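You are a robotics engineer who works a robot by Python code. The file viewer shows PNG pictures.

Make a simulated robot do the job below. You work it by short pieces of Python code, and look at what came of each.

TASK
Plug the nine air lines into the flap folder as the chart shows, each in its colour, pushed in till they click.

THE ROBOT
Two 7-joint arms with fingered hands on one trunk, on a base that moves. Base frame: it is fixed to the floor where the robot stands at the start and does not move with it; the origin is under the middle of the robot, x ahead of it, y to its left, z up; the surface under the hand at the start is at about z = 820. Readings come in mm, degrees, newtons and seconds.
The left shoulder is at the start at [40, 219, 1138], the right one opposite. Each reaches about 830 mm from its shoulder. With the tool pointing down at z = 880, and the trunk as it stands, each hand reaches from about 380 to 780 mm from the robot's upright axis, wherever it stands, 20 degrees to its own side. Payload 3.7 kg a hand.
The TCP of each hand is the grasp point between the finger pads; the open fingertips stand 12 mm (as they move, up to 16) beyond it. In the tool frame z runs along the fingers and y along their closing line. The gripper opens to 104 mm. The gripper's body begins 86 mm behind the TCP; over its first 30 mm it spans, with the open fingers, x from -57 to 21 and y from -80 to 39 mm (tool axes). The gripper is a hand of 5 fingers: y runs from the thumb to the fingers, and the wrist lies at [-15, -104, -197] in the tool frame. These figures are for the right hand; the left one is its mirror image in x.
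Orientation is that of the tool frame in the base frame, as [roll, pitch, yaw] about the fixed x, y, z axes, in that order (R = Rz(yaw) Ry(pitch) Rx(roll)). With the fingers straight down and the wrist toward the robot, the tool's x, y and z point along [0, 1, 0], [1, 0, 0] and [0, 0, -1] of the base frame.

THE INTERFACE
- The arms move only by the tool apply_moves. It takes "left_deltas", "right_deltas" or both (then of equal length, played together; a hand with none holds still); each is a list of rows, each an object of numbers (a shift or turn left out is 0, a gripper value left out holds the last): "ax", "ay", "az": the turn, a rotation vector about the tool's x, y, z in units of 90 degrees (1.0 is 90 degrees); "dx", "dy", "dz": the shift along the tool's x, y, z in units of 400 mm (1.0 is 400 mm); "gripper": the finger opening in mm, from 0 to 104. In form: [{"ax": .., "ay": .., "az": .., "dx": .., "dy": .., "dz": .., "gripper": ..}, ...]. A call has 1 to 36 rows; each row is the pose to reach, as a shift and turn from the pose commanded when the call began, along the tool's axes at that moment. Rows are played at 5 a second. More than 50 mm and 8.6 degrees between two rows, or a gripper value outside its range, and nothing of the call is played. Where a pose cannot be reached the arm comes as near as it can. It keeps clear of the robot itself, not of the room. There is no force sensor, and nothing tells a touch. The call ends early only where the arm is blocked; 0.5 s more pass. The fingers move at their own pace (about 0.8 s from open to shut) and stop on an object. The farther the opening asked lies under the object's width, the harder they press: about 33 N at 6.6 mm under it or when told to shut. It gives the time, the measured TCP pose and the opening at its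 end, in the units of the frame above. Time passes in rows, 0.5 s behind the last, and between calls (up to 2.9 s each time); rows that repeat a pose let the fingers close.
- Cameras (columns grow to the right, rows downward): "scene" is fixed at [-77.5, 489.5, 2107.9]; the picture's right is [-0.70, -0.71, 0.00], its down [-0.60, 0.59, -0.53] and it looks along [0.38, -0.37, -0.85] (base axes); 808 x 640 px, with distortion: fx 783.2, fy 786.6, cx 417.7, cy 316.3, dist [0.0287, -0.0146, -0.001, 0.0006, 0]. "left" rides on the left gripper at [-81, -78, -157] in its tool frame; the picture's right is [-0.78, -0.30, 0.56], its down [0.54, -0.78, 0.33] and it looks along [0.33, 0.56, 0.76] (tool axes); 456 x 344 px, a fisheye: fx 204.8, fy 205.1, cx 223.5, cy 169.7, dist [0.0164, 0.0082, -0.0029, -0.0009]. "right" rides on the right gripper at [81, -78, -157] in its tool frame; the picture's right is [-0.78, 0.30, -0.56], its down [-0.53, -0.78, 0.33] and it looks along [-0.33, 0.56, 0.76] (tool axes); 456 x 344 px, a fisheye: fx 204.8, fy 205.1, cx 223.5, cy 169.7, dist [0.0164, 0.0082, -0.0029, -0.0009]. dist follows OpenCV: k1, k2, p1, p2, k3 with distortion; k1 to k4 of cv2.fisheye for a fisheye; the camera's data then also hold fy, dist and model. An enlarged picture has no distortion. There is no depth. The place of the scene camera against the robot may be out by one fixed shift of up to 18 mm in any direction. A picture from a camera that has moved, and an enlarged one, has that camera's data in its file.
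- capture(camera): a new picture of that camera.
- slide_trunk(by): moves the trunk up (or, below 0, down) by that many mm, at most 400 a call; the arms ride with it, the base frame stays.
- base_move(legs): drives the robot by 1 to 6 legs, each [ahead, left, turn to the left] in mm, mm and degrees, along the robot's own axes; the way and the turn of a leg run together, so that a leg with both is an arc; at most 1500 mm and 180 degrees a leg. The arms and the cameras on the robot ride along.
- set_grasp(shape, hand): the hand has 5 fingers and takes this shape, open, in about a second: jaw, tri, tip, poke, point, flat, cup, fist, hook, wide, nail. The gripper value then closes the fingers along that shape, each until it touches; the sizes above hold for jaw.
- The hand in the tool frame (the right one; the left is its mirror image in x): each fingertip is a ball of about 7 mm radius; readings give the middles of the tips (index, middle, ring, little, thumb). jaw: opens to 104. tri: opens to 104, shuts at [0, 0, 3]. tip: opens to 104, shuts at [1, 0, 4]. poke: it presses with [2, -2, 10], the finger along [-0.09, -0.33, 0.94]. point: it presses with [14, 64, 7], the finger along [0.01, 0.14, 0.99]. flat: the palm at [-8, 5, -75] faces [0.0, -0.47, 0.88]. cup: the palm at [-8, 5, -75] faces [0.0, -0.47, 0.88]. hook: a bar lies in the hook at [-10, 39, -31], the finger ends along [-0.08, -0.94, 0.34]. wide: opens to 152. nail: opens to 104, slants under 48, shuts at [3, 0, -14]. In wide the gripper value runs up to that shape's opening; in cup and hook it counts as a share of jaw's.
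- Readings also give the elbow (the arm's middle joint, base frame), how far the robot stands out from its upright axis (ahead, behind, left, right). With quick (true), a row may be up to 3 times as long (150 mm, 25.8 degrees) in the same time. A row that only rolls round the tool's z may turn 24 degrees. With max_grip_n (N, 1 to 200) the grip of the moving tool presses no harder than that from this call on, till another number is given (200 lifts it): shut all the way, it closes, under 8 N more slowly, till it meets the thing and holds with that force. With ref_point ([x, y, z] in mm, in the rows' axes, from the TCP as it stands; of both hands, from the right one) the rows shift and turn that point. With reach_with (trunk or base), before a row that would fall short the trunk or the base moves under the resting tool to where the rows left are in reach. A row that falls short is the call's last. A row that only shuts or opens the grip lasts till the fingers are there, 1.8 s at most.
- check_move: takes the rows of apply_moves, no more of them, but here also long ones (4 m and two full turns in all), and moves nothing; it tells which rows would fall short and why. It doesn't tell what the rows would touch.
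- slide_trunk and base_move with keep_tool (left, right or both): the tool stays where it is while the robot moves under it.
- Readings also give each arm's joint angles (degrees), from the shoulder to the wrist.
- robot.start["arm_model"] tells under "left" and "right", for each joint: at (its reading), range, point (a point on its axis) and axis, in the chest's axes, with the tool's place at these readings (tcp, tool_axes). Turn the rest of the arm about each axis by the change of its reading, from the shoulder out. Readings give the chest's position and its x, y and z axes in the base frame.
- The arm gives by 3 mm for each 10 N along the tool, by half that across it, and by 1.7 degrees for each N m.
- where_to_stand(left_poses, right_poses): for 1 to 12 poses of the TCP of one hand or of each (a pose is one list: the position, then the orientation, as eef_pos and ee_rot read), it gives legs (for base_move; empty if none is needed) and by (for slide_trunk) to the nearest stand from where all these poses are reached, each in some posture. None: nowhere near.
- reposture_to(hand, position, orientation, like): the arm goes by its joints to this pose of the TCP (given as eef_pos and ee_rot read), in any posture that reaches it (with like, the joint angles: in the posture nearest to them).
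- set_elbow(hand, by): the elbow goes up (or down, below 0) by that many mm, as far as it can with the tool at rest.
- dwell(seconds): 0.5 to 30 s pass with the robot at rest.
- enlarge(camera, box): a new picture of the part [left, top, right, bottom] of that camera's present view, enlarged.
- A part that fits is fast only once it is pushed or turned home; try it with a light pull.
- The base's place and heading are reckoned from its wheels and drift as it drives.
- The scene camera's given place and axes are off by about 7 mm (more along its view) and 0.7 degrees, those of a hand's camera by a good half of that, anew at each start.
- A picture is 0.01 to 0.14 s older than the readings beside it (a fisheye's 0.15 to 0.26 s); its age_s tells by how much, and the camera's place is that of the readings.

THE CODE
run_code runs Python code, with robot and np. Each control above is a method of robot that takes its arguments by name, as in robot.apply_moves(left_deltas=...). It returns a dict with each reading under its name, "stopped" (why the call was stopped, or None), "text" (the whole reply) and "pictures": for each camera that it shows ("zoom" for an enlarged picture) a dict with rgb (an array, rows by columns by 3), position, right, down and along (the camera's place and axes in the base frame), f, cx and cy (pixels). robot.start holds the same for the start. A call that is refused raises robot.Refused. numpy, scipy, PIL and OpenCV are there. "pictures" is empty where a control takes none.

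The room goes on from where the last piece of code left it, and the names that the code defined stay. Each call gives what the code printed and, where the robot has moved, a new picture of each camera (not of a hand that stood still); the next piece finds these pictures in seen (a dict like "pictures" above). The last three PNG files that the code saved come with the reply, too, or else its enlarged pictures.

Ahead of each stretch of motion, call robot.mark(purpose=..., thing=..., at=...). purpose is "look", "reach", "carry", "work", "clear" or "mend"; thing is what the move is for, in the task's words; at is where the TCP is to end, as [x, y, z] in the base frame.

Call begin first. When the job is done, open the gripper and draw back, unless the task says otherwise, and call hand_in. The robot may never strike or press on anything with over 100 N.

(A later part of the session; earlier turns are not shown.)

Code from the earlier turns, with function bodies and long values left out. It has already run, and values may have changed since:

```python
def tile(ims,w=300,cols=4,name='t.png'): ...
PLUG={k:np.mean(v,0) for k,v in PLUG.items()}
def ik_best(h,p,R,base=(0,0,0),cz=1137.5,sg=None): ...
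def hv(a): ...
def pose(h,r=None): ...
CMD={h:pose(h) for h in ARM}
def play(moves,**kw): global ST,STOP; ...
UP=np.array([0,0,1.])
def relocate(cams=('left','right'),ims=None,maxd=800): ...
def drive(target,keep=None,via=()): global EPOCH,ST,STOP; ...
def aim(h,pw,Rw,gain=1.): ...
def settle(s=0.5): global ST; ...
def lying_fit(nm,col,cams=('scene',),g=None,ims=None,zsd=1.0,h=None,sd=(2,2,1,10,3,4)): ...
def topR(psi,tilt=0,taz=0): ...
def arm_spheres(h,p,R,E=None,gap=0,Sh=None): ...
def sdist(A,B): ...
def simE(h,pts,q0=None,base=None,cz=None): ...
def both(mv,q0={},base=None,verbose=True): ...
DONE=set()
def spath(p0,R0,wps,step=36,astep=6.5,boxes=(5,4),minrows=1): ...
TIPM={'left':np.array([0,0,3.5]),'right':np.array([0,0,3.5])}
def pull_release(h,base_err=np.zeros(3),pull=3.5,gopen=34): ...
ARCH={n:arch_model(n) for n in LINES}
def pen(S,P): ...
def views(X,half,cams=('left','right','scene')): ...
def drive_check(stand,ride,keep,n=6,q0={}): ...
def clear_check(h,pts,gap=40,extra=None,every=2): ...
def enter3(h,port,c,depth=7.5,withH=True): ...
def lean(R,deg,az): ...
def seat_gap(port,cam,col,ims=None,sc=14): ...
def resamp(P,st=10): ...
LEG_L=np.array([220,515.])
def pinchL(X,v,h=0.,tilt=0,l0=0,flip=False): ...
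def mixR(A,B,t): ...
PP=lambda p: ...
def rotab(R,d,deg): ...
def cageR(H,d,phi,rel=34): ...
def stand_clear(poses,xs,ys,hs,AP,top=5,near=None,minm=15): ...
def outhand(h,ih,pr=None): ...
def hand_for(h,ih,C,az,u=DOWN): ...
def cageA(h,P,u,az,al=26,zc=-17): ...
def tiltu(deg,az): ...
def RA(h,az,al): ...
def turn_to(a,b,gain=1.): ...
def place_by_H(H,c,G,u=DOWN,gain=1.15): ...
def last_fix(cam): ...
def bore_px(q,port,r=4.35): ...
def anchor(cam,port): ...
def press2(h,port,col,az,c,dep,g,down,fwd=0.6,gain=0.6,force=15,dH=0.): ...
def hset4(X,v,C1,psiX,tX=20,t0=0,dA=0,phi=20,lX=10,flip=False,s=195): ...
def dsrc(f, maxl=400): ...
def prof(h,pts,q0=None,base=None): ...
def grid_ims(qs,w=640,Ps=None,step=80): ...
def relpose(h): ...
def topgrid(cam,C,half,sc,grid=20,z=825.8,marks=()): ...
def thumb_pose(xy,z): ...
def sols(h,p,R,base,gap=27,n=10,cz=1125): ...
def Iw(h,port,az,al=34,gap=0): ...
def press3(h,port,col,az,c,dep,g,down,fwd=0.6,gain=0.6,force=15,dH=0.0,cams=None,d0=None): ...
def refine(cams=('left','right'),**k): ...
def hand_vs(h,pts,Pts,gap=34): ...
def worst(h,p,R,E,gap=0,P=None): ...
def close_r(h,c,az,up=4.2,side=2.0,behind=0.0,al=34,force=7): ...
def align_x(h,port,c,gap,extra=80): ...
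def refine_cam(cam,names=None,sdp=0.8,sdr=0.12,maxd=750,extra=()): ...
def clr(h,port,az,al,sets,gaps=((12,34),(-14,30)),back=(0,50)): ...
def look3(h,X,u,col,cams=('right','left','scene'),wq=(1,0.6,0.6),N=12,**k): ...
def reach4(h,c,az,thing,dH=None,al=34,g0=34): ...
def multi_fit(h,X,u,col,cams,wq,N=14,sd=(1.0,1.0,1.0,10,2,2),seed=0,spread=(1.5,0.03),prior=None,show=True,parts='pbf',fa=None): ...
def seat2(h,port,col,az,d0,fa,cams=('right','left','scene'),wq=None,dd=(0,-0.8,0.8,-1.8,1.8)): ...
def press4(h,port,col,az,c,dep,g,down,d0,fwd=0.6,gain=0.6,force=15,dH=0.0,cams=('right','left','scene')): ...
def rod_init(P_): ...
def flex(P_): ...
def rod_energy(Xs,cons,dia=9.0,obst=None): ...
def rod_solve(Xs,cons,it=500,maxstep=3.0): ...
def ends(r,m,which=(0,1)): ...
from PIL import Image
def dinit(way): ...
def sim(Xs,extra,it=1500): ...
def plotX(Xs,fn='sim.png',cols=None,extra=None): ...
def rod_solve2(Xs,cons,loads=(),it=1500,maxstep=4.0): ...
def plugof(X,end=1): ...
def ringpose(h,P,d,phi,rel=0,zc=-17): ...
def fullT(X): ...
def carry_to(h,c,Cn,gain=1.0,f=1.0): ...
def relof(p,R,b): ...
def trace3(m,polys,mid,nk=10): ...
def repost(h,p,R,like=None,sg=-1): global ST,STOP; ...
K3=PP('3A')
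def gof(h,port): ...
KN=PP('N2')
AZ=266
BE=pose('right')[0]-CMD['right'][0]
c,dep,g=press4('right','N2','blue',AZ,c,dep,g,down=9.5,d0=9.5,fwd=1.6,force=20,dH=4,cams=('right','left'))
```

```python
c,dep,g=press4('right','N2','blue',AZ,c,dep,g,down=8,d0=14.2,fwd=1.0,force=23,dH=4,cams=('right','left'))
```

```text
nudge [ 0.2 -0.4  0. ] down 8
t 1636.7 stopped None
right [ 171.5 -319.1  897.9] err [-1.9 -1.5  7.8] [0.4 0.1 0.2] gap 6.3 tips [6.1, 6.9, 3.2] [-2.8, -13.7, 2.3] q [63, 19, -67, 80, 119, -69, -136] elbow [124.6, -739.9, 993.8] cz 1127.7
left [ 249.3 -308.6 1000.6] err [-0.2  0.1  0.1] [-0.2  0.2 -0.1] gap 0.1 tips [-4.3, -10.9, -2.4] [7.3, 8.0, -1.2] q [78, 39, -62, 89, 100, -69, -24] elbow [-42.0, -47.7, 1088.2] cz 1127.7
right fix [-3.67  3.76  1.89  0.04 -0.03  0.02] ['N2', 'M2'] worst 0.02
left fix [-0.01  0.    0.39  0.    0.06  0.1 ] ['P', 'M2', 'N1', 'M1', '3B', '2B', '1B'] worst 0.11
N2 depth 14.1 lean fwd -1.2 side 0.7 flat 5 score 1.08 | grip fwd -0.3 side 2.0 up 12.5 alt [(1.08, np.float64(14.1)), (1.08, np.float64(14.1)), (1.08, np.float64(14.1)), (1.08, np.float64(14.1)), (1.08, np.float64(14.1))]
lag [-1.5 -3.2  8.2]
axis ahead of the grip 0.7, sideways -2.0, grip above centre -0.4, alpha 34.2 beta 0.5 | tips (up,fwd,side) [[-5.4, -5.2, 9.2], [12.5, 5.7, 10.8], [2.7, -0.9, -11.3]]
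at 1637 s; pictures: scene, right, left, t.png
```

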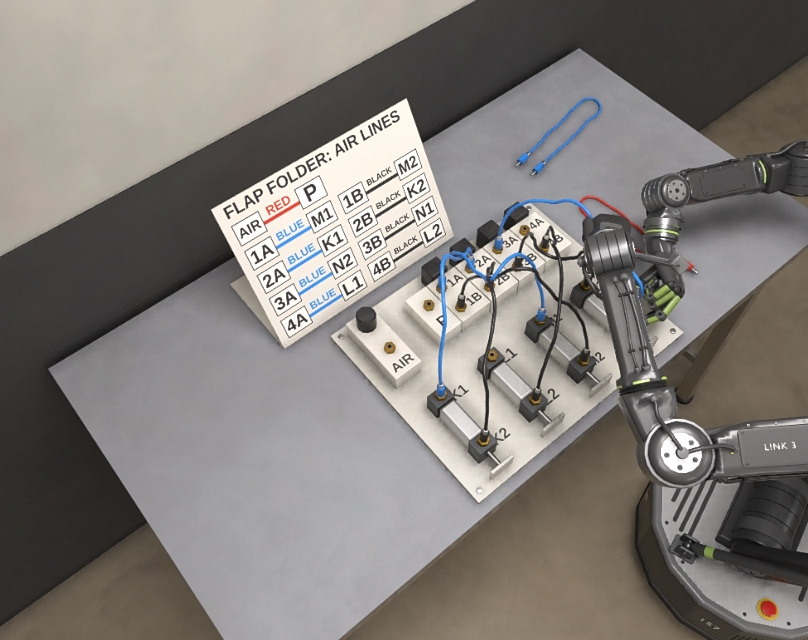

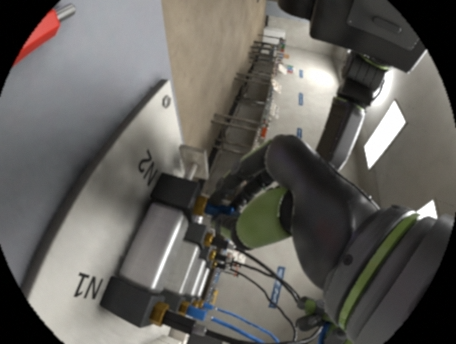

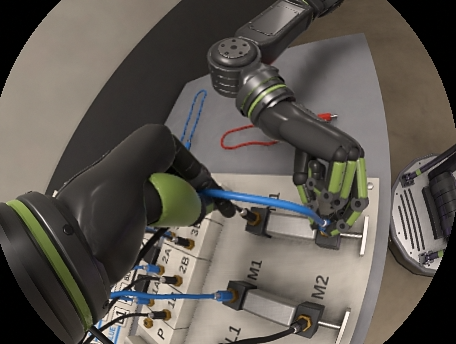

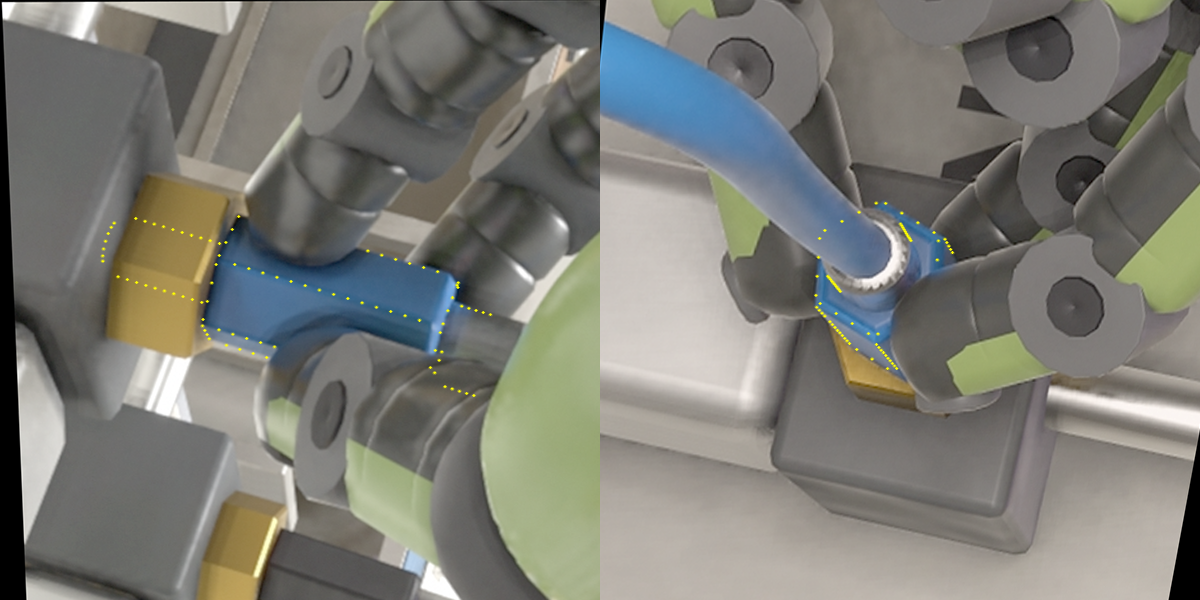

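```python
pull_release('right',BE,gopen=32)
settle(0.5)
c,dep,g=seat2('right','N2','blue',AZ,14.1,5,cams=('right','left'))
ims=[]
for p_,col in (('N2','blue'),('M2','black'),('N1','black'),('M1','blue')): seat_gap(p_,'right',col,ims)
tile(ims,400,4,'s.png')
```

```text
t 1638.9 stopped None
right [ 170.5 -320.4  900.5] err [-1.5  0.4  0.2] [-0.   0.2 -0.1] gap 30.4 tips [8.3, 20.8, 2.7] [-1.3, -24.6, 2.8] q [63, 19, -67, 81, 119, -69, -135] elbow [124.7, -742.0, 995.8] cz 1127.0
right fix [-2.21  4.72  1.25 -0.04 -0.03 -0.17] ['N1', 'N2', 'M1'] worst 0.05
left fix [-0.1  -0.27  0.66  0.06  0.07  0.02] ['P', 'N2', 'N1', 'M1', '3B', '2B', '1B'] worst 0.1
N2 depth 14.4 lean fwd 0.3 side 0.1 flat 5 score 1.03 | grip fwd -1.6 side 2.1 up 15.3 alt [(1.03, np.float64(14.4)), (1.03, np.float64(14.4)), (1.03, np.float64(14.4)), (1.03, np.float64(14.4)), (1.03, np.float64(14.4))]
lag [-0.7 -1.4  0.6]
axis ahead of the grip 1.4, sideways -1.9, grip above centre 2.7, alpha 36.2 beta -0.2 | tips (up,fwd,side) [[-5.1, -7.5, 25.4], [9.7, 4.1, 24.9], [3.3, -2.4, -21.7]]
N2 right gap 7.53 edge 13.8
M2 right gap 5.95 edge 0.1
N1 right gap 7.56 edge 7.4
M1 right gap 6.81 edge 8.5
at 1639 s; pictures: scene, right, t.png, s.png
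```

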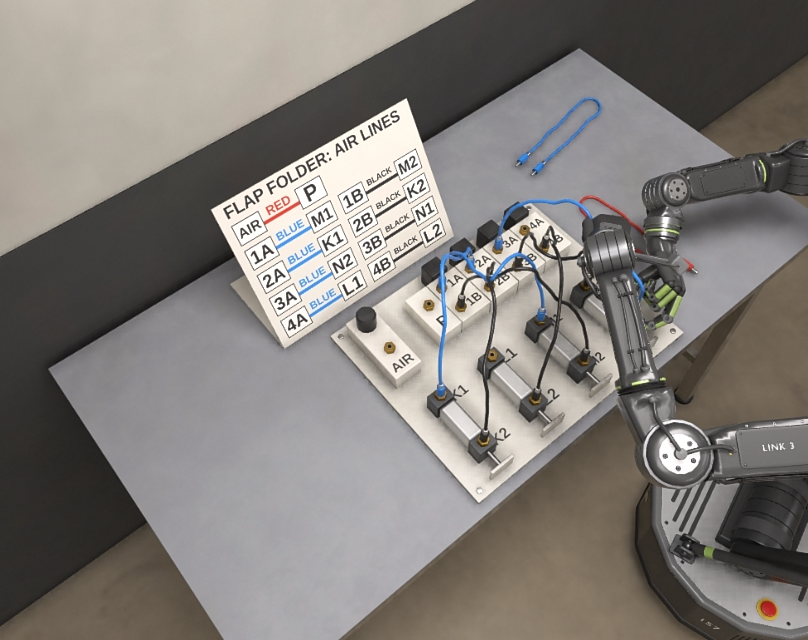

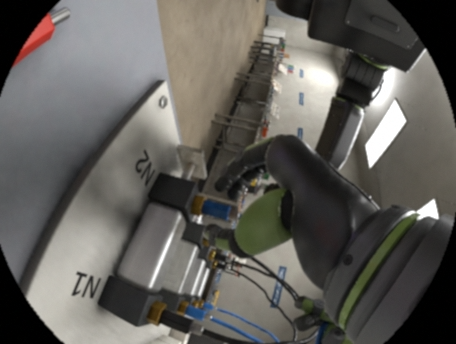

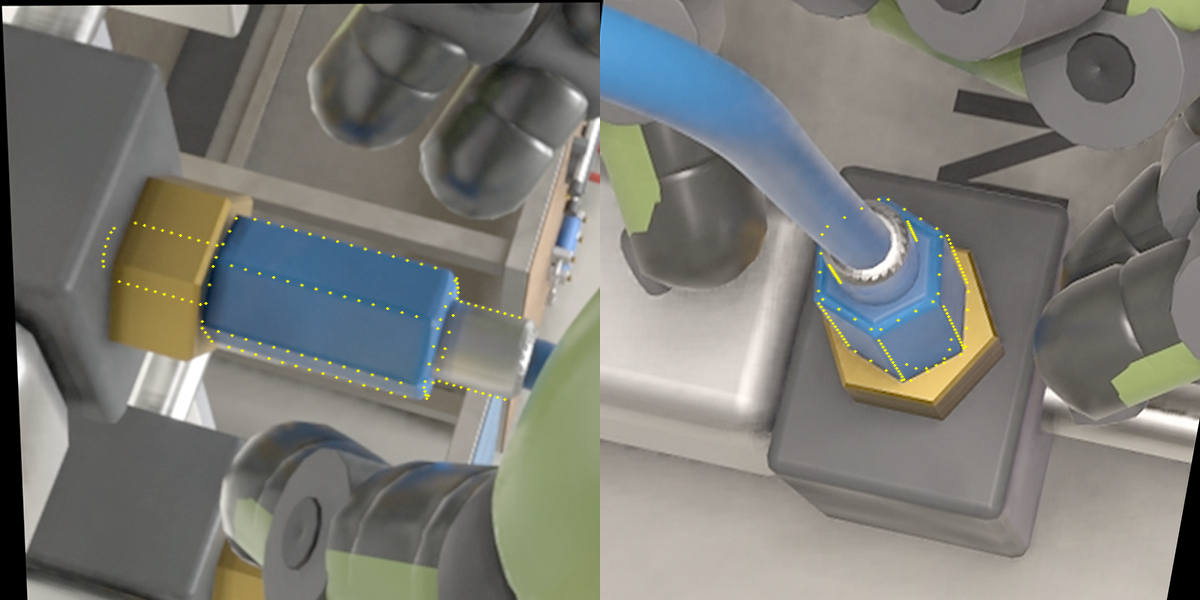

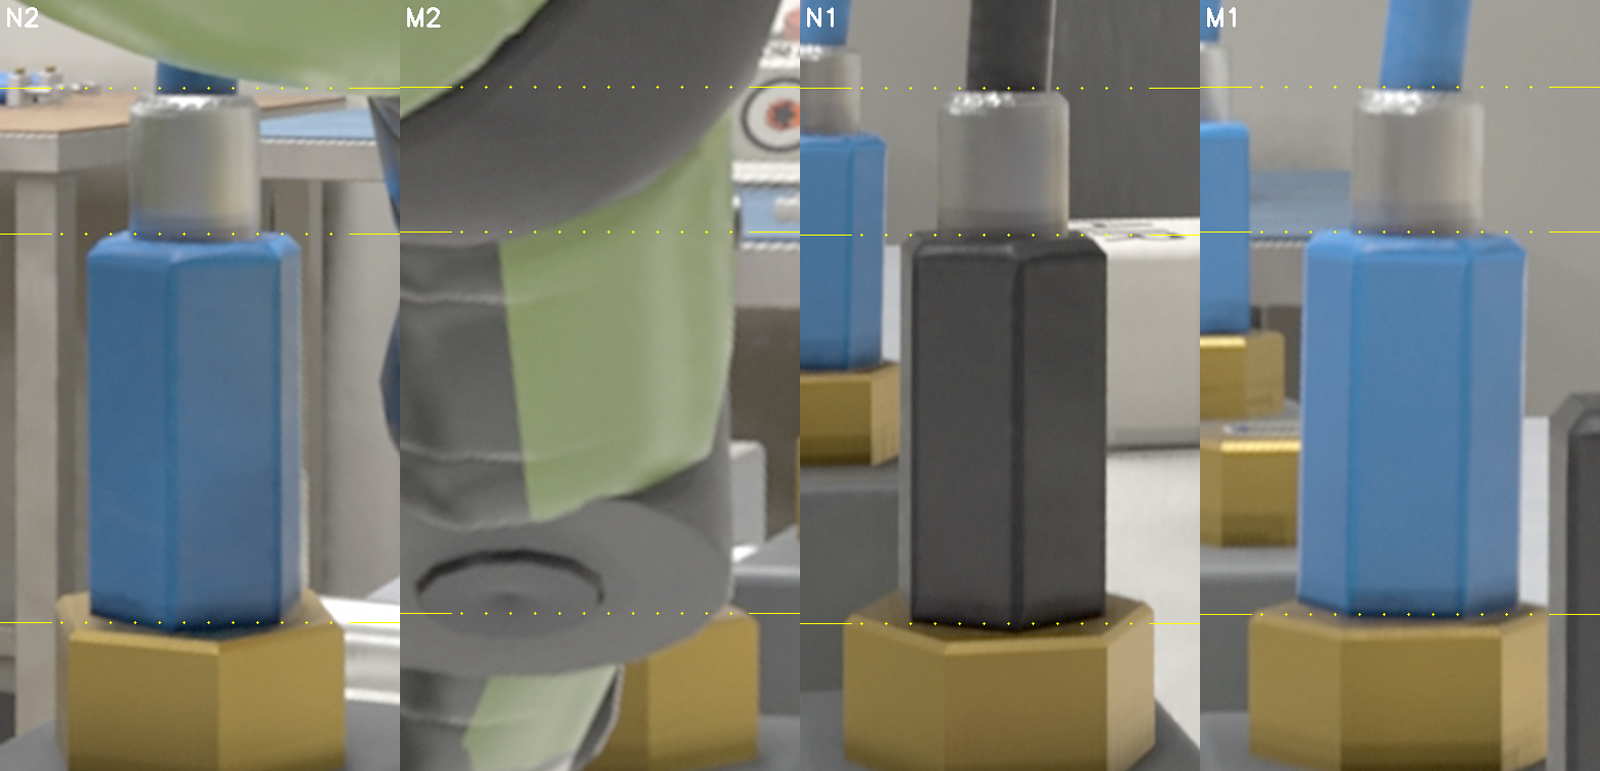

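```python
DONE.add('N2')
print({k:np.round(v_,0) for k,v_ in PLUG.items() if k[:2] in('bR','r1','r2') or k[0]=='r'})
ims=[]
for nm,g_ in (('bR1',(583,-527,96)),('bR2',(625,-523,96))):
    lying_fit(nm,'blue',cams=('scene',),g=g_,ims=ims,sd=(3,3,1,10,3,5))
tile(ims,400,2)
ARCH['g']=np.vstack([[K3+UP*z for z in (0,15,30)],resamp(np.array([K3+UP*36,[465,-278,990],[420,-295,1060],[340,-320,1090],[260,-325,1060],[205,-318,990],KN+UP*36]),10),[KN+UP*z for z in (30,15,0)]])
AP=np.vstack([ARCH[m] for m in 'abdefgh'])
for nm in ('bR1','bR2'):
  v=PLUG[nm]
  for t0 in (0,15):
    SET=hset4('left',v,(555,-490,1065),0,t0=t0,dA=0,phi=0)
    print(nm,t0,SET[2][1].round());stand_clear(SET,range(-140,21,40),range(-620,-379,60),(-20,-10,0,10),AP,top=3,near=(-230,-505))
```

```text
{'bR1a': array([ 533., -516.,   71.]), 'bR1b': array([ 495., -506.,   67.]), 'bR2a': array([ 625., -523.,   96.]), 'bR2b': array([ 583., -527.,   96.]), 'reda': array([ 209., -497.,  177.]), 'redb': array([ 206., -539.,  177.])}
bR1 ('scene',) [ 583.  -527.4   96.1] z 829.5 pitch 1.0 roll 0 score 1.24 next [ 0. -0. -0.]
bR2 ('scene',) [ 624.6 -523.4   96.2] z 829.5 pitch 1.0 roll 0 score 1.27 next [-0.  0.  0.]
bR1 0 [ 555. -641.  922.]
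   ((20, -380, -20), [36, 31, 56], [3, 53, 276])
   ((-60, -500, -10), [39, 45, 47], [-30, -16, 276])
   ((-20, -440, -20), [40, 32, 44], [-6, -2, 276])
bR1 15 [ 555. -641.  922.]
   ((-100, -500, -10), [43, 54, 40], [-41, 10, 276])
   ((20, -380, -20), [44, 31, 56], [-12, 53, 276])
   ((-20, -440, -10), [41, 41, 57], [-45, 13, 276])
bR2 0 [ 555. -641.  922.]
   ((-20, -440, -20), [43, 32, 44], [-13, -2, 276])
   ((20, -380, -20), [36, 31, 56], [-12, 53, 276])
   ((-60, -440, -20), [41, 41, 36], [-40, -5, 276])
bR2 15 [ 555. -641.  922.]
   ((-60, -500, -10), [44, 45, 47], [-38, -16, 276])
   ((-140, -560, -10), [19, 58, 22], [27, 33, 276])
   ((-20, -380, -20), [44, 39, 49], [-37, 43, 276])
at 1639 s; pictures: t.png
```

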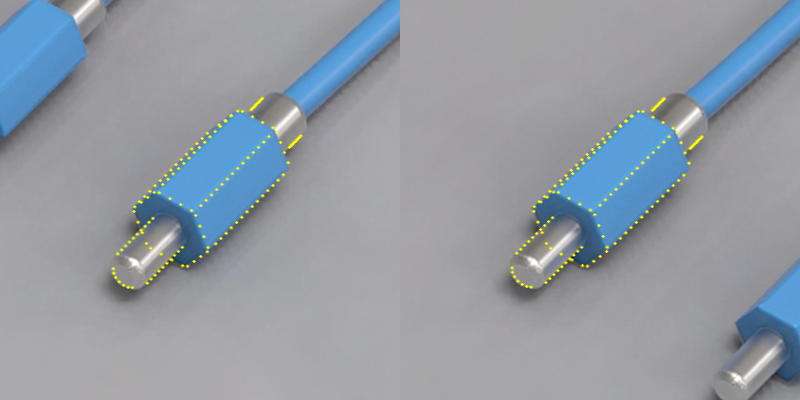

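```python
import io,contextlib
v=PLUG['bR1'];res=[]
for t0 in (0,15):
  for l0 in (0,):
    SET=hset4('left',v,(555,-505,1075),0,t0=t0,dA=0,phi=0)
    with contextlib.redirect_stdout(io.StringIO()):
        o=stand_clear(SET,range(-170,21,30),range(-620,-379,30),(-35,-25,-15,-5),AP,top=3,minm=18)
    res+=[(min(min(x[2]),35)+min(min(x[3]),50),t0,x[1:]) for x in o]
res.sort(key=lambda x:-x[0])
for x in res[:10]: print(x)
```

```text
(63, 0, ((10, -380, -35), [34, 23, 31], [40, 60, 291]))
(57, 0, ((10, -410, -35), [34, 19, 29], [38, 40, 291]))
(46, 0, ((10, -380, -25), [37, 31, 47], [15, 81, 291]))
(44, 0, ((10, -440, -25), [36, 24, 42], [20, 30, 291]))
(42, 0, ((10, -410, -25), [36, 27, 45], [15, 60, 291]))
(40, 0, ((-20, -380, -35), [37, 28, 24], [16, 53, 291]))
(37, 0, ((-20, -440, -35), [37, 21, 20], [17, 21, 291]))
(36, 0, ((10, -470, -25), [37, 21, 39], [15, 24, 291]))
(35, 0, ((-20, -410, -35), [36, 24, 22], [13, 33, 291]))
(34, 0, ((-20, -410, -25), [38, 33, 40], [1, 41, 291]))
at 1639 s; pictures: none, as the robot has not moved
```

```python
def search3(poses,xs,ys,hs,czs,top=8,minm=20,near=None):
    out=[]
    for x in xs:
      for y in ys:
        if x>55+0.087*y or np.hypot(x-LEG_L[0],y-LEG_L[1])<315 or np.hypot(x-100,y+810)<325: continue
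        for hd in hs:
          for cz in czs:
            ms=[];cl=[]
            for h,p,R in poses:
                m,Q_,E_=ik_best(h,p,R,(x,y,hd),cz,sg=-1)
                if m<minm: break
                ms.append(round(m));cl.append(round(-pen(arm_spheres(h,p,R,E_,20)[22:],AP).max()))
            if len(ms)==len(poses): out.append((min(min(ms),35)+min(min(cl),55)-(0.015*np.hypot(x-near[0],y-near[1]) if near else 0),(x,y,hd,cz),ms,cl))
    out.sort(key=lambda o:-o[0])
    for o in out[:top]: print('  ',o[1:])
    return out
for t0 in (0,-12):
    SET=hset4('left',v,(555,-505,1075),0,t0=t0,dA=0,phi=0)
    print(t0);o=search3(SET,range(-170,21,38),range(-620,-379,40),(-30,-18,-6),(1137,1230),top=5,near=(-230,-505))
```

```text
0
   ((20, -380, -30, 1230), [38, 22, 40], [36, 69, 291])
   ((20, -380, -30, 1137), [34, 25, 41], [30, 67, 291])
   ((-18, -380, -30, 1230), [42, 29, 31], [14, 63, 291])
   ((-18, -380, -30, 1137), [37, 32, 33], [10, 65, 291])
   ((-18, -420, -30, 1230), [43, 24, 29], [23, 15, 291])
-12
   ((20, -380, -30, 1230), [33, 22, 40], [46, 69, 291])
   ((20, -380, -30, 1137), [29, 25, 41], [42, 67, 291])
   ((-132, -580, -6, 1137), [21, 59, 32], [34, 53, 291])
   ((-18, -380, -30, 1230), [36, 29, 31], [22, 63, 291])
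   ((-18, -380, -30, 1137), [33, 32, 33], [15, 65, 291])
at 1639 s; pictures: none, as the robot has not moved
```

```python
pc,Rc=CMD['right'];pl,Rl=CMD['left']
ptsR=spath(pc,Rc,[(pc-Rc[:,2]*60+[0,0,4],Rc),(pc+[30,-190,95],rotab(Rc,UP,-12))],step=20,astep=4)
pa=pl+np.array([14,-26,58.])
pL1=spath(pl,Rl,[(pa,Rl)],step=14,boxes=(3,2))
pb=pa+np.array([15,-45,115.])
pL2=spath(pa,Rl,[(pa+UP*50,Rl),(pb,rotab(Rl,UP,15))],step=22,boxes=(2,4))
ptsL=pL1+[pL1[-1]]+pL2;gL=[None]*(len(pL1)-1)+[30,50]+[50]*len(pL2)
ARCHg=ARCH['g'];ARCH['g']=ARCHg[:4]
q=both({'left':ptsL,'right':ptsR});clear_check('right',ptsR,32);clear_check('left',ptsL,30)
ARCH['g']=ARCHg
```

```text
left 20 rows; min margin 34 end 34 jump 5 q [98, 21, -58, 75, 89, -81, 2] elbow [  15. -124. 1182.]
right 19 rows; min margin 29 end 29 jump 3 q [71, 54, -65, 100, 135, -70, -132] elbow [  71. -910. 1070.]
  arms gap 58 at row 0 spheres [1, 21] end 188
right (tube, chart/knob, lowest): [(-66, 357, 891), (-69, 362, 897), (-77, 372, 911), (-88, 385, 930), (-108, 397, 948), (-133, 408, 963), (-160, 417, 975), (-183, 424, 982), (-195, 427, 985), (-198, 428, 985)]
left (tube, chart/knob, lowest): [(-19, 341, 994), (-26, 346, 1015), (-35, 352, 1037), (-40, 355, 1044), (-42, 356, 1047), (-54, 366, 1066), (-79, 386, 1091), (-115, 404, 1109), (-142, 411, 1119), (-151, 414, 1122)]
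at 1639 s; pictures: none, as the robot has not moved
```

```python
robot.mark(purpose='clear',thing='blue line 3A-N2',at=pb.tolist())
play({'left':(ptsL,gL),'right':(ptsR,34)});settle(0.5)
refine(('left','right'))
QS=views(np.array([340,-250,1010.]),215)
Image.fromarray(grid_ims(QS,Ps=[ARCH[m] for m in 'gdh'])).save('t.png')
```

```text
t 1644.5 stopped None
left [ 277.6 -380.4 1175. ] err [-0.9 -0.7  1.5] [-0.3  0.2 -0.1] gap 51.5 tips [0.8, 31.8, 4.0] [-0.1, -34.5, 3.4] q [102, 24, -63, 76, 95, -78, 2] elbow [9.5, -118.0, 1196.3] cz 1124.7
right [ 201.9 -511.3  995. ] err [-0.1 -0.5 -0.3] [ 0.   0.2 -0.1] gap 33.8 tips [8.4, 23.5, 3.9] [0.0, -25.5, 3.2] q [64, 52, -55, 101, 130, -73, -127] elbow [75.0, -906.4, 1042.2] cz 1124.7
left fix [ 0.44 -0.18  0.32 -0.06 -0.05  0.02] ['N1', '4B', '3B', '2B', '3A', '2A', '1B'] worst 0.13
right fix [-1.57  3.02  3.26 -0.01  0.03  0.14] ['N2', 'M2'] worst 0.07
at 1645 s; pictures: scene, right, left, t.png
```

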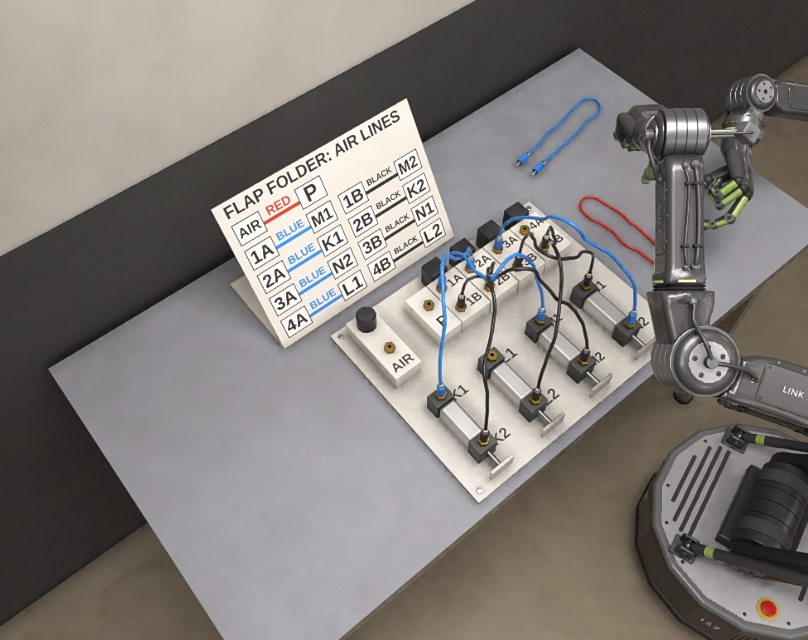

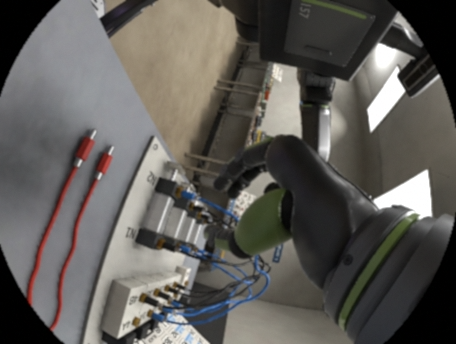

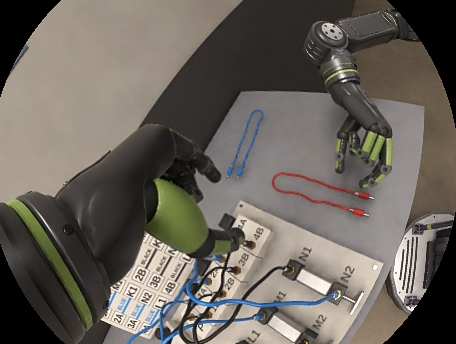

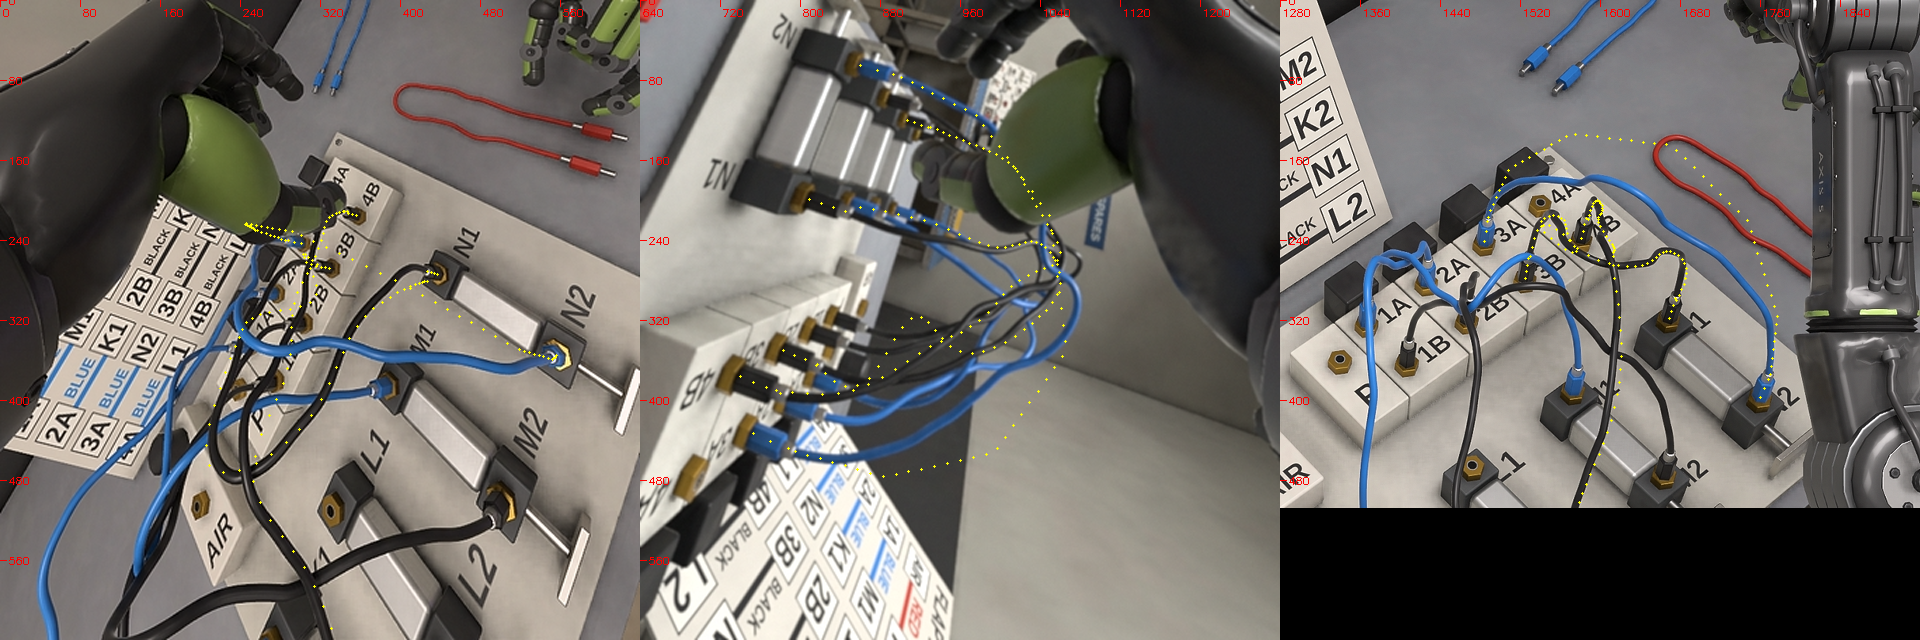

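```python
ng=trace3('g',[[(290,240),(255,250),(250,275),(237,310),(245,342),(275,353),(320,343),(380,352),(450,362),(500,362),(545,355)],
[(790,452),(850,458),(910,435),(970,395),(1000,372),(1050,350),(1078,310),(1070,275),(1045,240),(995,130),(940,100),(895,76)],
[(1486,218),(1495,190),(1525,180),(1580,178),(1630,192),(1665,215),(1700,260),(1750,300),(1768,340),(1766,372)]],[(430,-265,1030),(350,-255,1090),(260,-280,1060),(205,-305,990)])
ARCH['g']=ng;AP=np.vstack([ARCH[m] for m in 'abdefgh'])
Image.fromarray(grid_ims(QS,Ps=[ARCH[m] for m in 'gefab'])).save('t.png')
for t0 in (0,-12):
    SET=hset4('left',v,(555,-505,1075),0,t0=t0,dA=0,phi=0)
    print(t0);o=search3(SET,(-130,-105,-80,-55,-30),(-590,-565,-540,-515,-490),(-18,-10,-2),(1137,),top=4,near=(-230,-505))
sets={m:ARCH[m] for m in 'abdefgh'}
for h,azs in (('left',(140,155,165,175,185,195)),('right',(100,115,125,135,150))):
  for az in azs:
    print(h,az,[{k:v_ for k,v_ in clr(h,'L1',az,al,sets).items() if min(v_)<22} for al in (22,34)])
```

```text
rms 1.7
g 560 [[477, -272, 910], [473, -265, 949], [458, -262, 985], [430, -262, 1013], [401, -262, 1042], [376, -256, 1072], [349, -248, 1100], [313, -255, 1100], [287, -271, 1073], [265, -279, 1041], [235, -292, 1019], [206, -310, 999], [202, -313, 960], [194, -315, 921]]
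0
   ((-130, -565, -2, 1137), [21, 51, 42], [24, 68, 304])
   ((-105, -515, -2, 1137), [20, 47, 53], [10, 44, 304])
   ((-105, -540, -2, 1137), [25, 51, 50], [5, 43, 304])
   ((-130, -540, -10, 1137), [36, 56, 30], [-1, 31, 304])
-12
   ((-130, -565, -10, 1137), [30, 58, 27], [33, 41, 304])
   ((-130, -540, -10, 1137), [23, 56, 30], [37, 31, 304])
   ((-105, -540, -10, 1137), [32, 56, 36], [17, 28, 304])
   ((-105, -515, -10, 1137), [27, 54, 39], [21, 18, 304])
left 140 [{'b': (135, -22), 'd': (0, 0)}, {'b': (135, -24), 'd': (17, 2)}]
left 155 [{'b': (128, -37), 'd': (1, -9)}, {'b': (128, -41), 'd': (16, -14)}]
left 165 [{'b': (124, -12), 'd': (-1, -9)}, {'b': (124, -18), 'd': (19, -3)}]
left 175 [{'b': (120, 14), 'd': (-4, -14)}, {'b': (120, 5), 'd': (17, -16)}]
left 185 [{'d': (-5, -18)}, {'d': (10, -14)}]
left 195 [{'d': (-13, -21)}, {'d': (4, -24)}]
right 100 [{'a': (1, -8), 'b': (122, -41)}, {'a': (19, -11), 'b': (122, -33)}]
right 115 [{'a': (-8, -8), 'b': (128, -19)}, {'a': (12, -5), 'b': (128, -17)}]
right 125 [{'a': (7, 10), 'b': (132, -30), 'd': (16, 21)}, {'a': (18, 9), 'b': (132, -27)}]
right 135 [{'b': (136, -14), 'd': (2, 6)}, {'b': (136, -16), 'd': (11, 9)}]
right 150 [{'b': (129, 8), 'd': (-13, -14)}, {'b': (129, 6), 'd': (4, -13)}]
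at 1645 s; pictures: t.png
```

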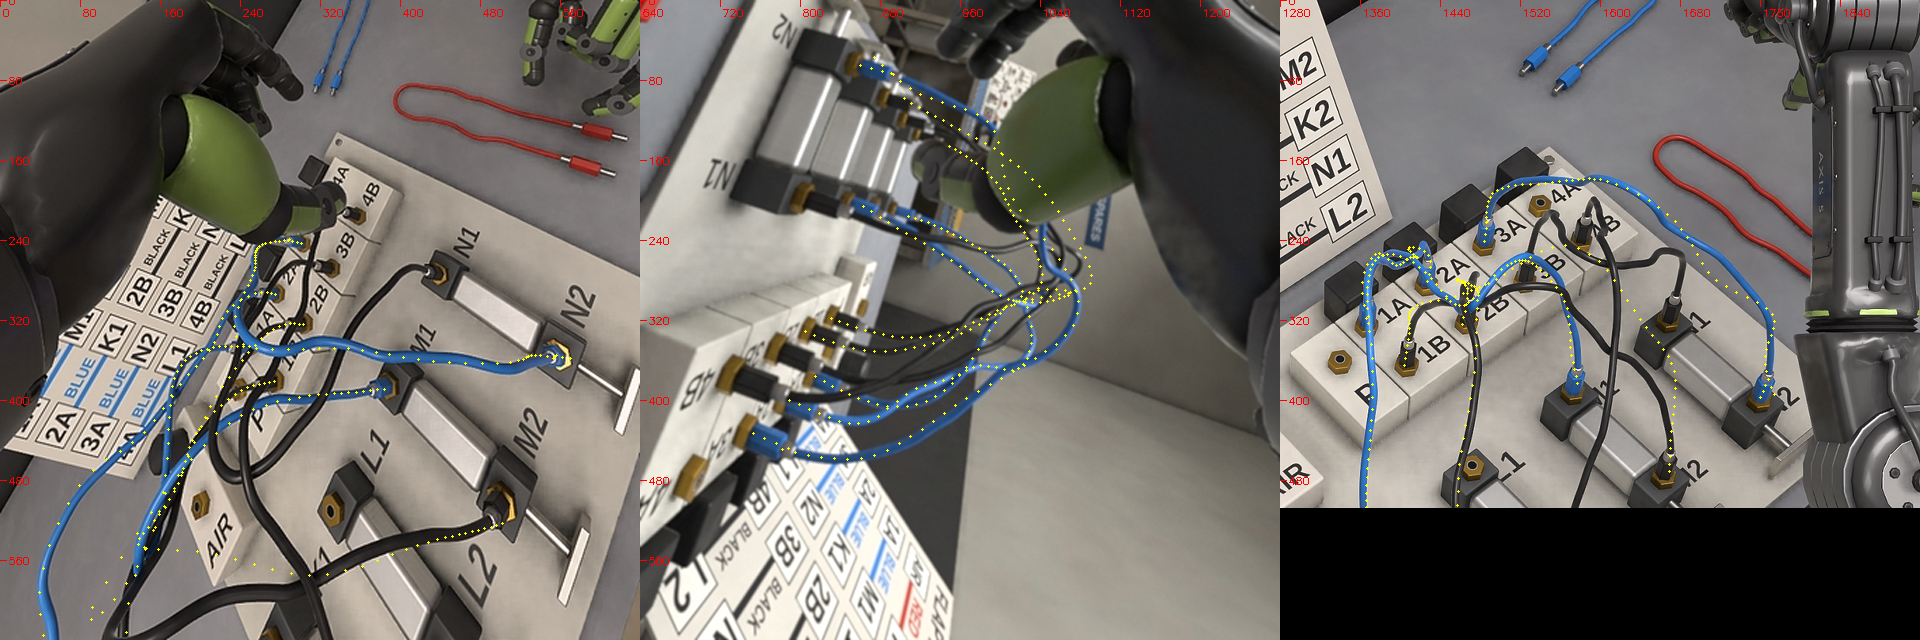

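```python
nf=trace3('f',[[(245,388),(215,420),(190,470),(160,530),(125,590),(112,625),(140,630),(190,597),(270,587),(330,578),(390,548),(450,535),(490,522)],
None,
[(1409,345),(1412,320),(1430,305),(1470,300),(1500,288),(1540,286),(1570,300),(1600,340),(1640,375),(1662,410),(1667,455)]],[(405,-115,1020),(360,-110,1090),(310,-130,1115),(260,-165,1060),(215,-188,990)])
ARCH['f']=nf;AP=np.vstack([ARCH[m] for m in 'abdefgh']);sets={m:ARCH[m] for m in 'abdefgh'}
KL1=PP('L1')
for az in (132,138,144):
    print(az,[{k:v_ for k,v_ in clr('right','L1',az,al,sets).items() if min(v_)<22} for al in (28,36,44)])
for psi in (-20,10):
    poses=[Iw('right','L1',139,36,12),Iw('right','L1',139,36,-14),('left',KL1+[0,0,27+12+272],topR(psi))]
    print(psi,round(sdist(arm_spheres('right',*poses[0][1:],None,30),arm_spheres('left',*poses[2][1:],None,0))[0]))
    o=search3(poses,range(-330,-129,50),range(-60,301,60),(-30,-15,0,15),(1137,),top=4)
vb=PLUG['bR1']
def pinchF(X,v,h,t0): return pinchL(X,v,h,t0,flip=True)
for psiX in (70,90):
    C1=np.array([350,-690,1065.]);azT=psiX-90
    R1=lean(topR(psiX),10,azT+180);dT=-(hv(azT)*np.cos(np.radians(55))-UP*np.sin(np.radians(55)))
    XH=C1+hv(azT)*135-UP*140;RH=cageR('left',dT,0,30)
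    SET=[pinchF('right',vb,0,10),('right',C1-R1@TIPM['right'],R1),('left',XH+RH[:,2]*18,RH)]
    print(psiX,'hands',round(sdist(arm_spheres('right',*SET[1][1:],None,14),arm_spheres('left',*SET[2][1:],None,44))[0]))
    o=search3(SET,(-230,-200,-170,-140,-110),(-680,-640,-600,-560,-505),(-15,0,12),(1137,),top=4,near=(-230,-505))
```

```text
rms 0.69
f 520 [[432, -122, 914], [431, -124, 954], [413, -125, 989], [388, -122, 1021], [368, -113, 1054], [348, -106, 1088], [324, -108, 1119], [302, -135, 1106], [282, -150, 1075], [259, -159, 1045], [241, -178, 1014], [223, -189, 980], [209, -192, 943]]
132 [{'b': (135, -15), 'd': (9, 12)}, {'a': (26, 20), 'b': (135, -15), 'd': (16, 13)}, {'a': (30, 19), 'b': (135, -14), 'd': (24, 10)}]
138 [{'b': (135, -10), 'd': (2, 3)}, {'b': (134, -13), 'd': (11, 5)}, {'b': (134, -17), 'd': (21, 1)}]
144 [{'b': (132, -4), 'd': (-3, -5)}, {'b': (132, -5), 'd': (8, -3)}, {'b': (132, -9), 'd': (19, -9)}]
-20 154
   ((-230, 120, -30, 1137), [35, 35, 36], [19, 8, 142])
   ((-230, -60, 0, 1137), [34, 35, 34], [19, 8, 142])
   ((-230, 0, -15, 1137), [34, 34, 38], [19, 8, 142])
   ((-230, 60, -15, 1137), [39, 40, 33], [19, 8, 142])
10 154
   ((-230, 0, -15, 1137), [34, 34, 30], [19, 8, 145])
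   ((-280, 0, -15, 1137), [31, 30, 29], [19, 8, 145])
   ((-180, -60, 0, 1137), [28, 28, 29], [19, 8, 145])
   ((-180, 0, -15, 1137), [32, 34, 28], [19, 8, 145])
70 hands 77
90 hands 77
at 1645 s; pictures: none, as the robot has not moved
```

```python
stands=[(-230,-505,12),(-170,-620,0),(-130,-565,0),(-130,-565,15),(-60,-520,0),(-60,-520,20),(-200,-680,15)]
print('pinch',[round(ik_best(*pinchF('right',vb,0,10),b_,sg=-1)[0]) for b_ in stands],[round(ik_best(*pinchF('right',vb,0,0),b_,sg=-1)[0]) for b_ in stands])
for C1 in ([350,-690,1065.],[420,-700,1065.],[420,-640,1065.]):
  for psiX in (50,70,90):
    C1=np.array(C1);azT=psiX-90
    R1=lean(topR(psiX),10,azT+180);dT=-(hv(azT)*np.cos(np.radians(55))-UP*np.sin(np.radians(55)))
    XH=C1+hv(azT)*135-UP*140;RH=cageR('left',dT,0,30)
    print(C1,psiX,[(round(ik_best('right',C1-R1@TIPM['right'],R1,b_,sg=-1)[0]),round(ik_best('left',XH+RH[:,2]*18,RH,b_,sg=-1)[0])) for b_ in stands])
```

```text
pinch [-99, -99, -99, 34, 28, 45, -99] [-99, -99, -99, 40, 33, 51, -99]
[ 350. -690. 1065.] 50 [(47, -99), (44, -99), (33, -99), (21, -99), (18, -99), (5, -99), (41, -99)]
[ 350. -690. 1065.] 70 [(48, -99), (50, -99), (39, -99), (27, -99), (24, -99), (11, -99), (46, -99)]
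[ 350. -690. 1065.] 90 [(38, -99), (46, -99), (44, -99), (35, -99), (32, -99), (19, -99), (50, -99)]
[ 420. -700. 1065.] 50 [(50, -99), (53, -99), (50, -99), (36, -99), (33, -99), (19, -99), (51, -99)]
[ 420. -700. 1065.] 70 [(46, -99), (53, -99), (53, -99), (43, -99), (40, -99), (25, -99), (52, -99)]
[ 420. -700. 1065.] 90 [(33, -99), (42, -99), (41, -99), (44, -99), (42, -99), (33, -99), (44, -99)]
[ 420. -640. 1065.] 50 [(51, -99), (45, -99), (51, -99), (37, -99), (33, -99), (17, -99), (50, -99)]
[ 420. -640. 1065.] 70 [(49, -99), (45, -99), (54, -99), (43, -99), (39, -99), (23, -99), (53, -99)]
[ 420. -640. 1065.] 90 [(37, -99), (41, -99), (44, -99), (47, -99), (45, -99), (31, -99), (46, -99)]
at 1645 s; pictures: none, as the robot has not moved
```

```python
def setF(vb,C1,psiX,rel=38,tX=10,lX=0,phi=0):
    C1=np.array(C1,float);azT=psiX-90
    R1=lean(lean(topR(psiX),tX,azT+180),lX,psiX+180);dT=-(hv(azT)*np.cos(np.radians(55))-UP*np.sin(np.radians(55)))
    XH=C1+hv(azT)*130-UP*140;RH=cageR('left',dT,phi,rel)
    return [pinchF('right',vb,0,tX),('right',C1-R1@TIPM['right'],R1),('left',XH+RH[:,2]*18,RH)]
res=[]
for C1 in ([330,-680,1065],[380,-700,1065],[380,-650,1065]):
  for psiX in (95,115,135):
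   for phi in (0,):
    SET=setF(vb,C1,psiX,lX=12,phi=phi)
    hg=round(sdist(arm_spheres('right',*SET[1][1:],None,14),arm_spheres('left',*SET[2][1:],None,44))[0])
    with contextlib.redirect_stdout(io.StringIO()):
        o=search3(SET,(-130,-95,-60,-25),(-565,-530,-495,-460),(-5,5,15,25),(1137,),top=1,minm=12,near=(-230,-505))
    if o: print(C1,psiX,phi,'hands',hg,o[0][1:])
```

```text
[330, -680, 1065] 95 0 hands 68 ((-60, -495, -5, 1137), [24, 36, 18], [100, 384, 29])
[330, -680, 1065] 115 0 hands 68 ((-95, -530, 5, 1137), [29, 31, 21], [100, 379, 5])
[330, -680, 1065] 135 0 hands 68 ((-130, -565, 15, 1137), [34, 21, 21], [100, 374, 39])
[380, -700, 1065] 115 0 hands 68 ((-95, -495, -5, 1137), [16, 23, 15], [100, 394, 31])
[380, -700, 1065] 135 0 hands 68 ((-95, -530, 5, 1137), [29, 15, 27], [100, 388, -4])
[380, -650, 1065] 95 0 hands 68 ((-25, -495, -5, 1137), [29, 37, 21], [100, 353, 25])
[380, -650, 1065] 115 0 hands 68 ((-60, -495, 5, 1137), [40, 29, 16], [100, 351, -14])
[380, -650, 1065] 135 0 hands 68 ((-95, -530, 15, 1137), [46, 21, 18], [100, 345, 12])
at 1645 s; pictures: none, as the robot has not moved
```

```python
res=[]
for C1 in ([290,-660,1095],[300,-710,1095],[330,-680,1095]):
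  for psiX in (100,115):
   for phi in (0,-15,15):
    SET=setF(vb,C1,psiX,rel=42,lX=18,phi=phi)
    hg=round(sdist(arm_spheres('right',*SET[1][1:],None,14),arm_spheres('left',*SET[2][1:],None,44))[0])
    with contextlib.redirect_stdout(io.StringIO()):
        o=search3(SET,(-130,-105,-80),(-560,-535,-510),(2,8,14),(1137,),top=1,minm=18,near=(-230,-505))
    if o: print(C1,psiX,phi,'hands',hg,o[0][1:])
```

```text
[290, -660, 1095] 100 0 hands 67 ((-105, -510, 2, 1137), [25, 34, 19], [100, 388, 24])
[290, -660, 1095] 100 15 hands 66 ((-130, -535, 8, 1137), [25, 34, 19], [100, 388, 44])
[290, -660, 1095] 115 0 hands 67 ((-130, -535, 8, 1137), [25, 30, 22], [100, 385, 44])
[290, -660, 1095] 115 -15 hands 63 ((-105, -510, 2, 1137), [25, 28, 22], [100, 385, 21])
[290, -660, 1095] 115 15 hands 66 ((-130, -560, 14, 1137), [33, 31, 26], [100, 385, 37])
[300, -710, 1095] 100 15 hands 66 ((-105, -510, 2, 1137), [25, 31, 18], [100, 432, 18])
[300, -710, 1095] 115 0 hands 67 ((-105, -510, 2, 1137), [25, 23, 22], [100, 430, 16])
[300, -710, 1095] 115 -15 hands 63 ((-80, -535, 2, 1137), [25, 26, 20], [100, 430, 32])
[300, -710, 1095] 115 15 hands 66 ((-130, -535, 8, 1137), [25, 25, 22], [100, 430, 40])
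[330, -680, 1095] 100 15 hands 66 ((-105, -510, 2, 1137), [25, 35, 19], [100, 407, 19])
[330, -680, 1095] 115 0 hands 67 ((-105, -510, 2, 1137), [25, 25, 22], [100, 402, 11])
[330, -680, 1095] 115 -15 hands 63 ((-80, -535, 2, 1137), [25, 28, 20], [100, 402, 32])
[330, -680, 1095] 115 15 hands 66 ((-130, -535, 8, 1137), [25, 26, 22], [100, 402, 35])
at 1645 s; pictures: none, as the robot has not moved
```

```python
STAND=(-130,-560,14)
drive_check(STAND,{'left':CMD['left'],'right':CMD['right']},{},n=3)
SET=setF(vb,[290,-660,1095],115,rel=42,lX=18,phi=15)
robot.mark(purpose='reach',thing='blue plug of line 4A-L1',at=SET[0][1].tolist())
drive(STAND)
r=robot.set_grasp(shape='tip',hand='right');ST=r
ims=[];relocate(ims=ims);refine(('left','right'))
_,p1,R1=pinchF('right',vb,24,10);t=aim('right',p1,R1)
pc,Rc=CMD['right']
Rm=rotab(mixR(Rc,topR(90),0.5),UP,0)
pts=spath(pc,Rc,[(pc+[70,-50,10],topR(110,15,-90)),(t[0]+[-40,-25,110],topR(35,8,90)),(t[0]+UP*45,t[1]),t],step=30,astep=7,boxes=(4,4))
q=both({'right':pts});clear_check('right',pts,40)
print([(round(o[2]),round(o[0][4]),round(o[0][5]),round(o[0][6])) for o in simE('right',pts)[::3]])
```

```text
[-251. -504.   12.] left [ 279. -380. 1174.] m 50 arch -120 st 427 right [ 202. -511.  995.] m 38 arch -180 st 440 arms 188
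[-191. -532.   13.] left [ 337. -397. 1174.] m 50 arch -129 st 383 right [ 263. -530.  995.] m 38 arch -200 st 406 arms 188
[-130. -560.   14.] left [ 394. -414. 1174.] m 50 arch -154 st 343 right [ 323. -548.  995.] m 38 arch -217 st 379 arms 188
legs [[87.2, -72.4, 1.9]] now [-147.8 -560.5   13.4] stopped None t 1646.8 [('left', [372.0, -414.0, 1175.0]), ('right', [300.0, -547.0, 994.0])]
drift [18.26 -1.66  0.11] n [('left', 6), ('right', 7)] rms 2.77
left fix [ 1.58 -0.14 -0.47 -0.14  0.02  0.34] ['4A', '4B', '3B', '3A', '2A', '1A'] worst 0.17
right fix [ 1.91  4.44  2.6  -0.02 -0.03  0.28] ['4A', '4B', 'N1', 'N2', '3A', 'M1', 'M2'] worst 0.19
right 33 rows; min margin 32 end 34 jump 8 q [79, 11, -81, 47, 44, -68, 48] elbow [ 252. -727. 1069.]
  arms gap 54 at row 24 spheres [0, 25] end 108
right (tube, chart/knob, lowest): [(-216, 382, 985), (-220, 385, 985), (-231, 392, 986), (-242, 400, 987), (-244, 402, 986), (-243, 391, 986), (-235, 372, 987), (-224, 358, 987), (-216, 328, 984), (-216, 299, 979), (-223, 271, 972), (-236, 249, 961), (-201, 235, 947), (-160, 225, 919), (-127, 209, 881), (-112, 199, 852), (-108, 197, 845)]
[(32, 132, -72, -128), (32, 132, -72, -120), (34, 130, -72, -101), (36, 128, -74, -82), (38, 124, -77, -63), (45, 109, -70, -41), (46, 90, -69, -19), (42, 71, -73, 1), (41, 59, -74, 20), (36, 50, -71, 42), (34, 45, -69, 47)]
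at 1648 s; pictures: scene, right, left, 11748_zoom.png, 11749_zoom.png, 11750_zoom.png
```

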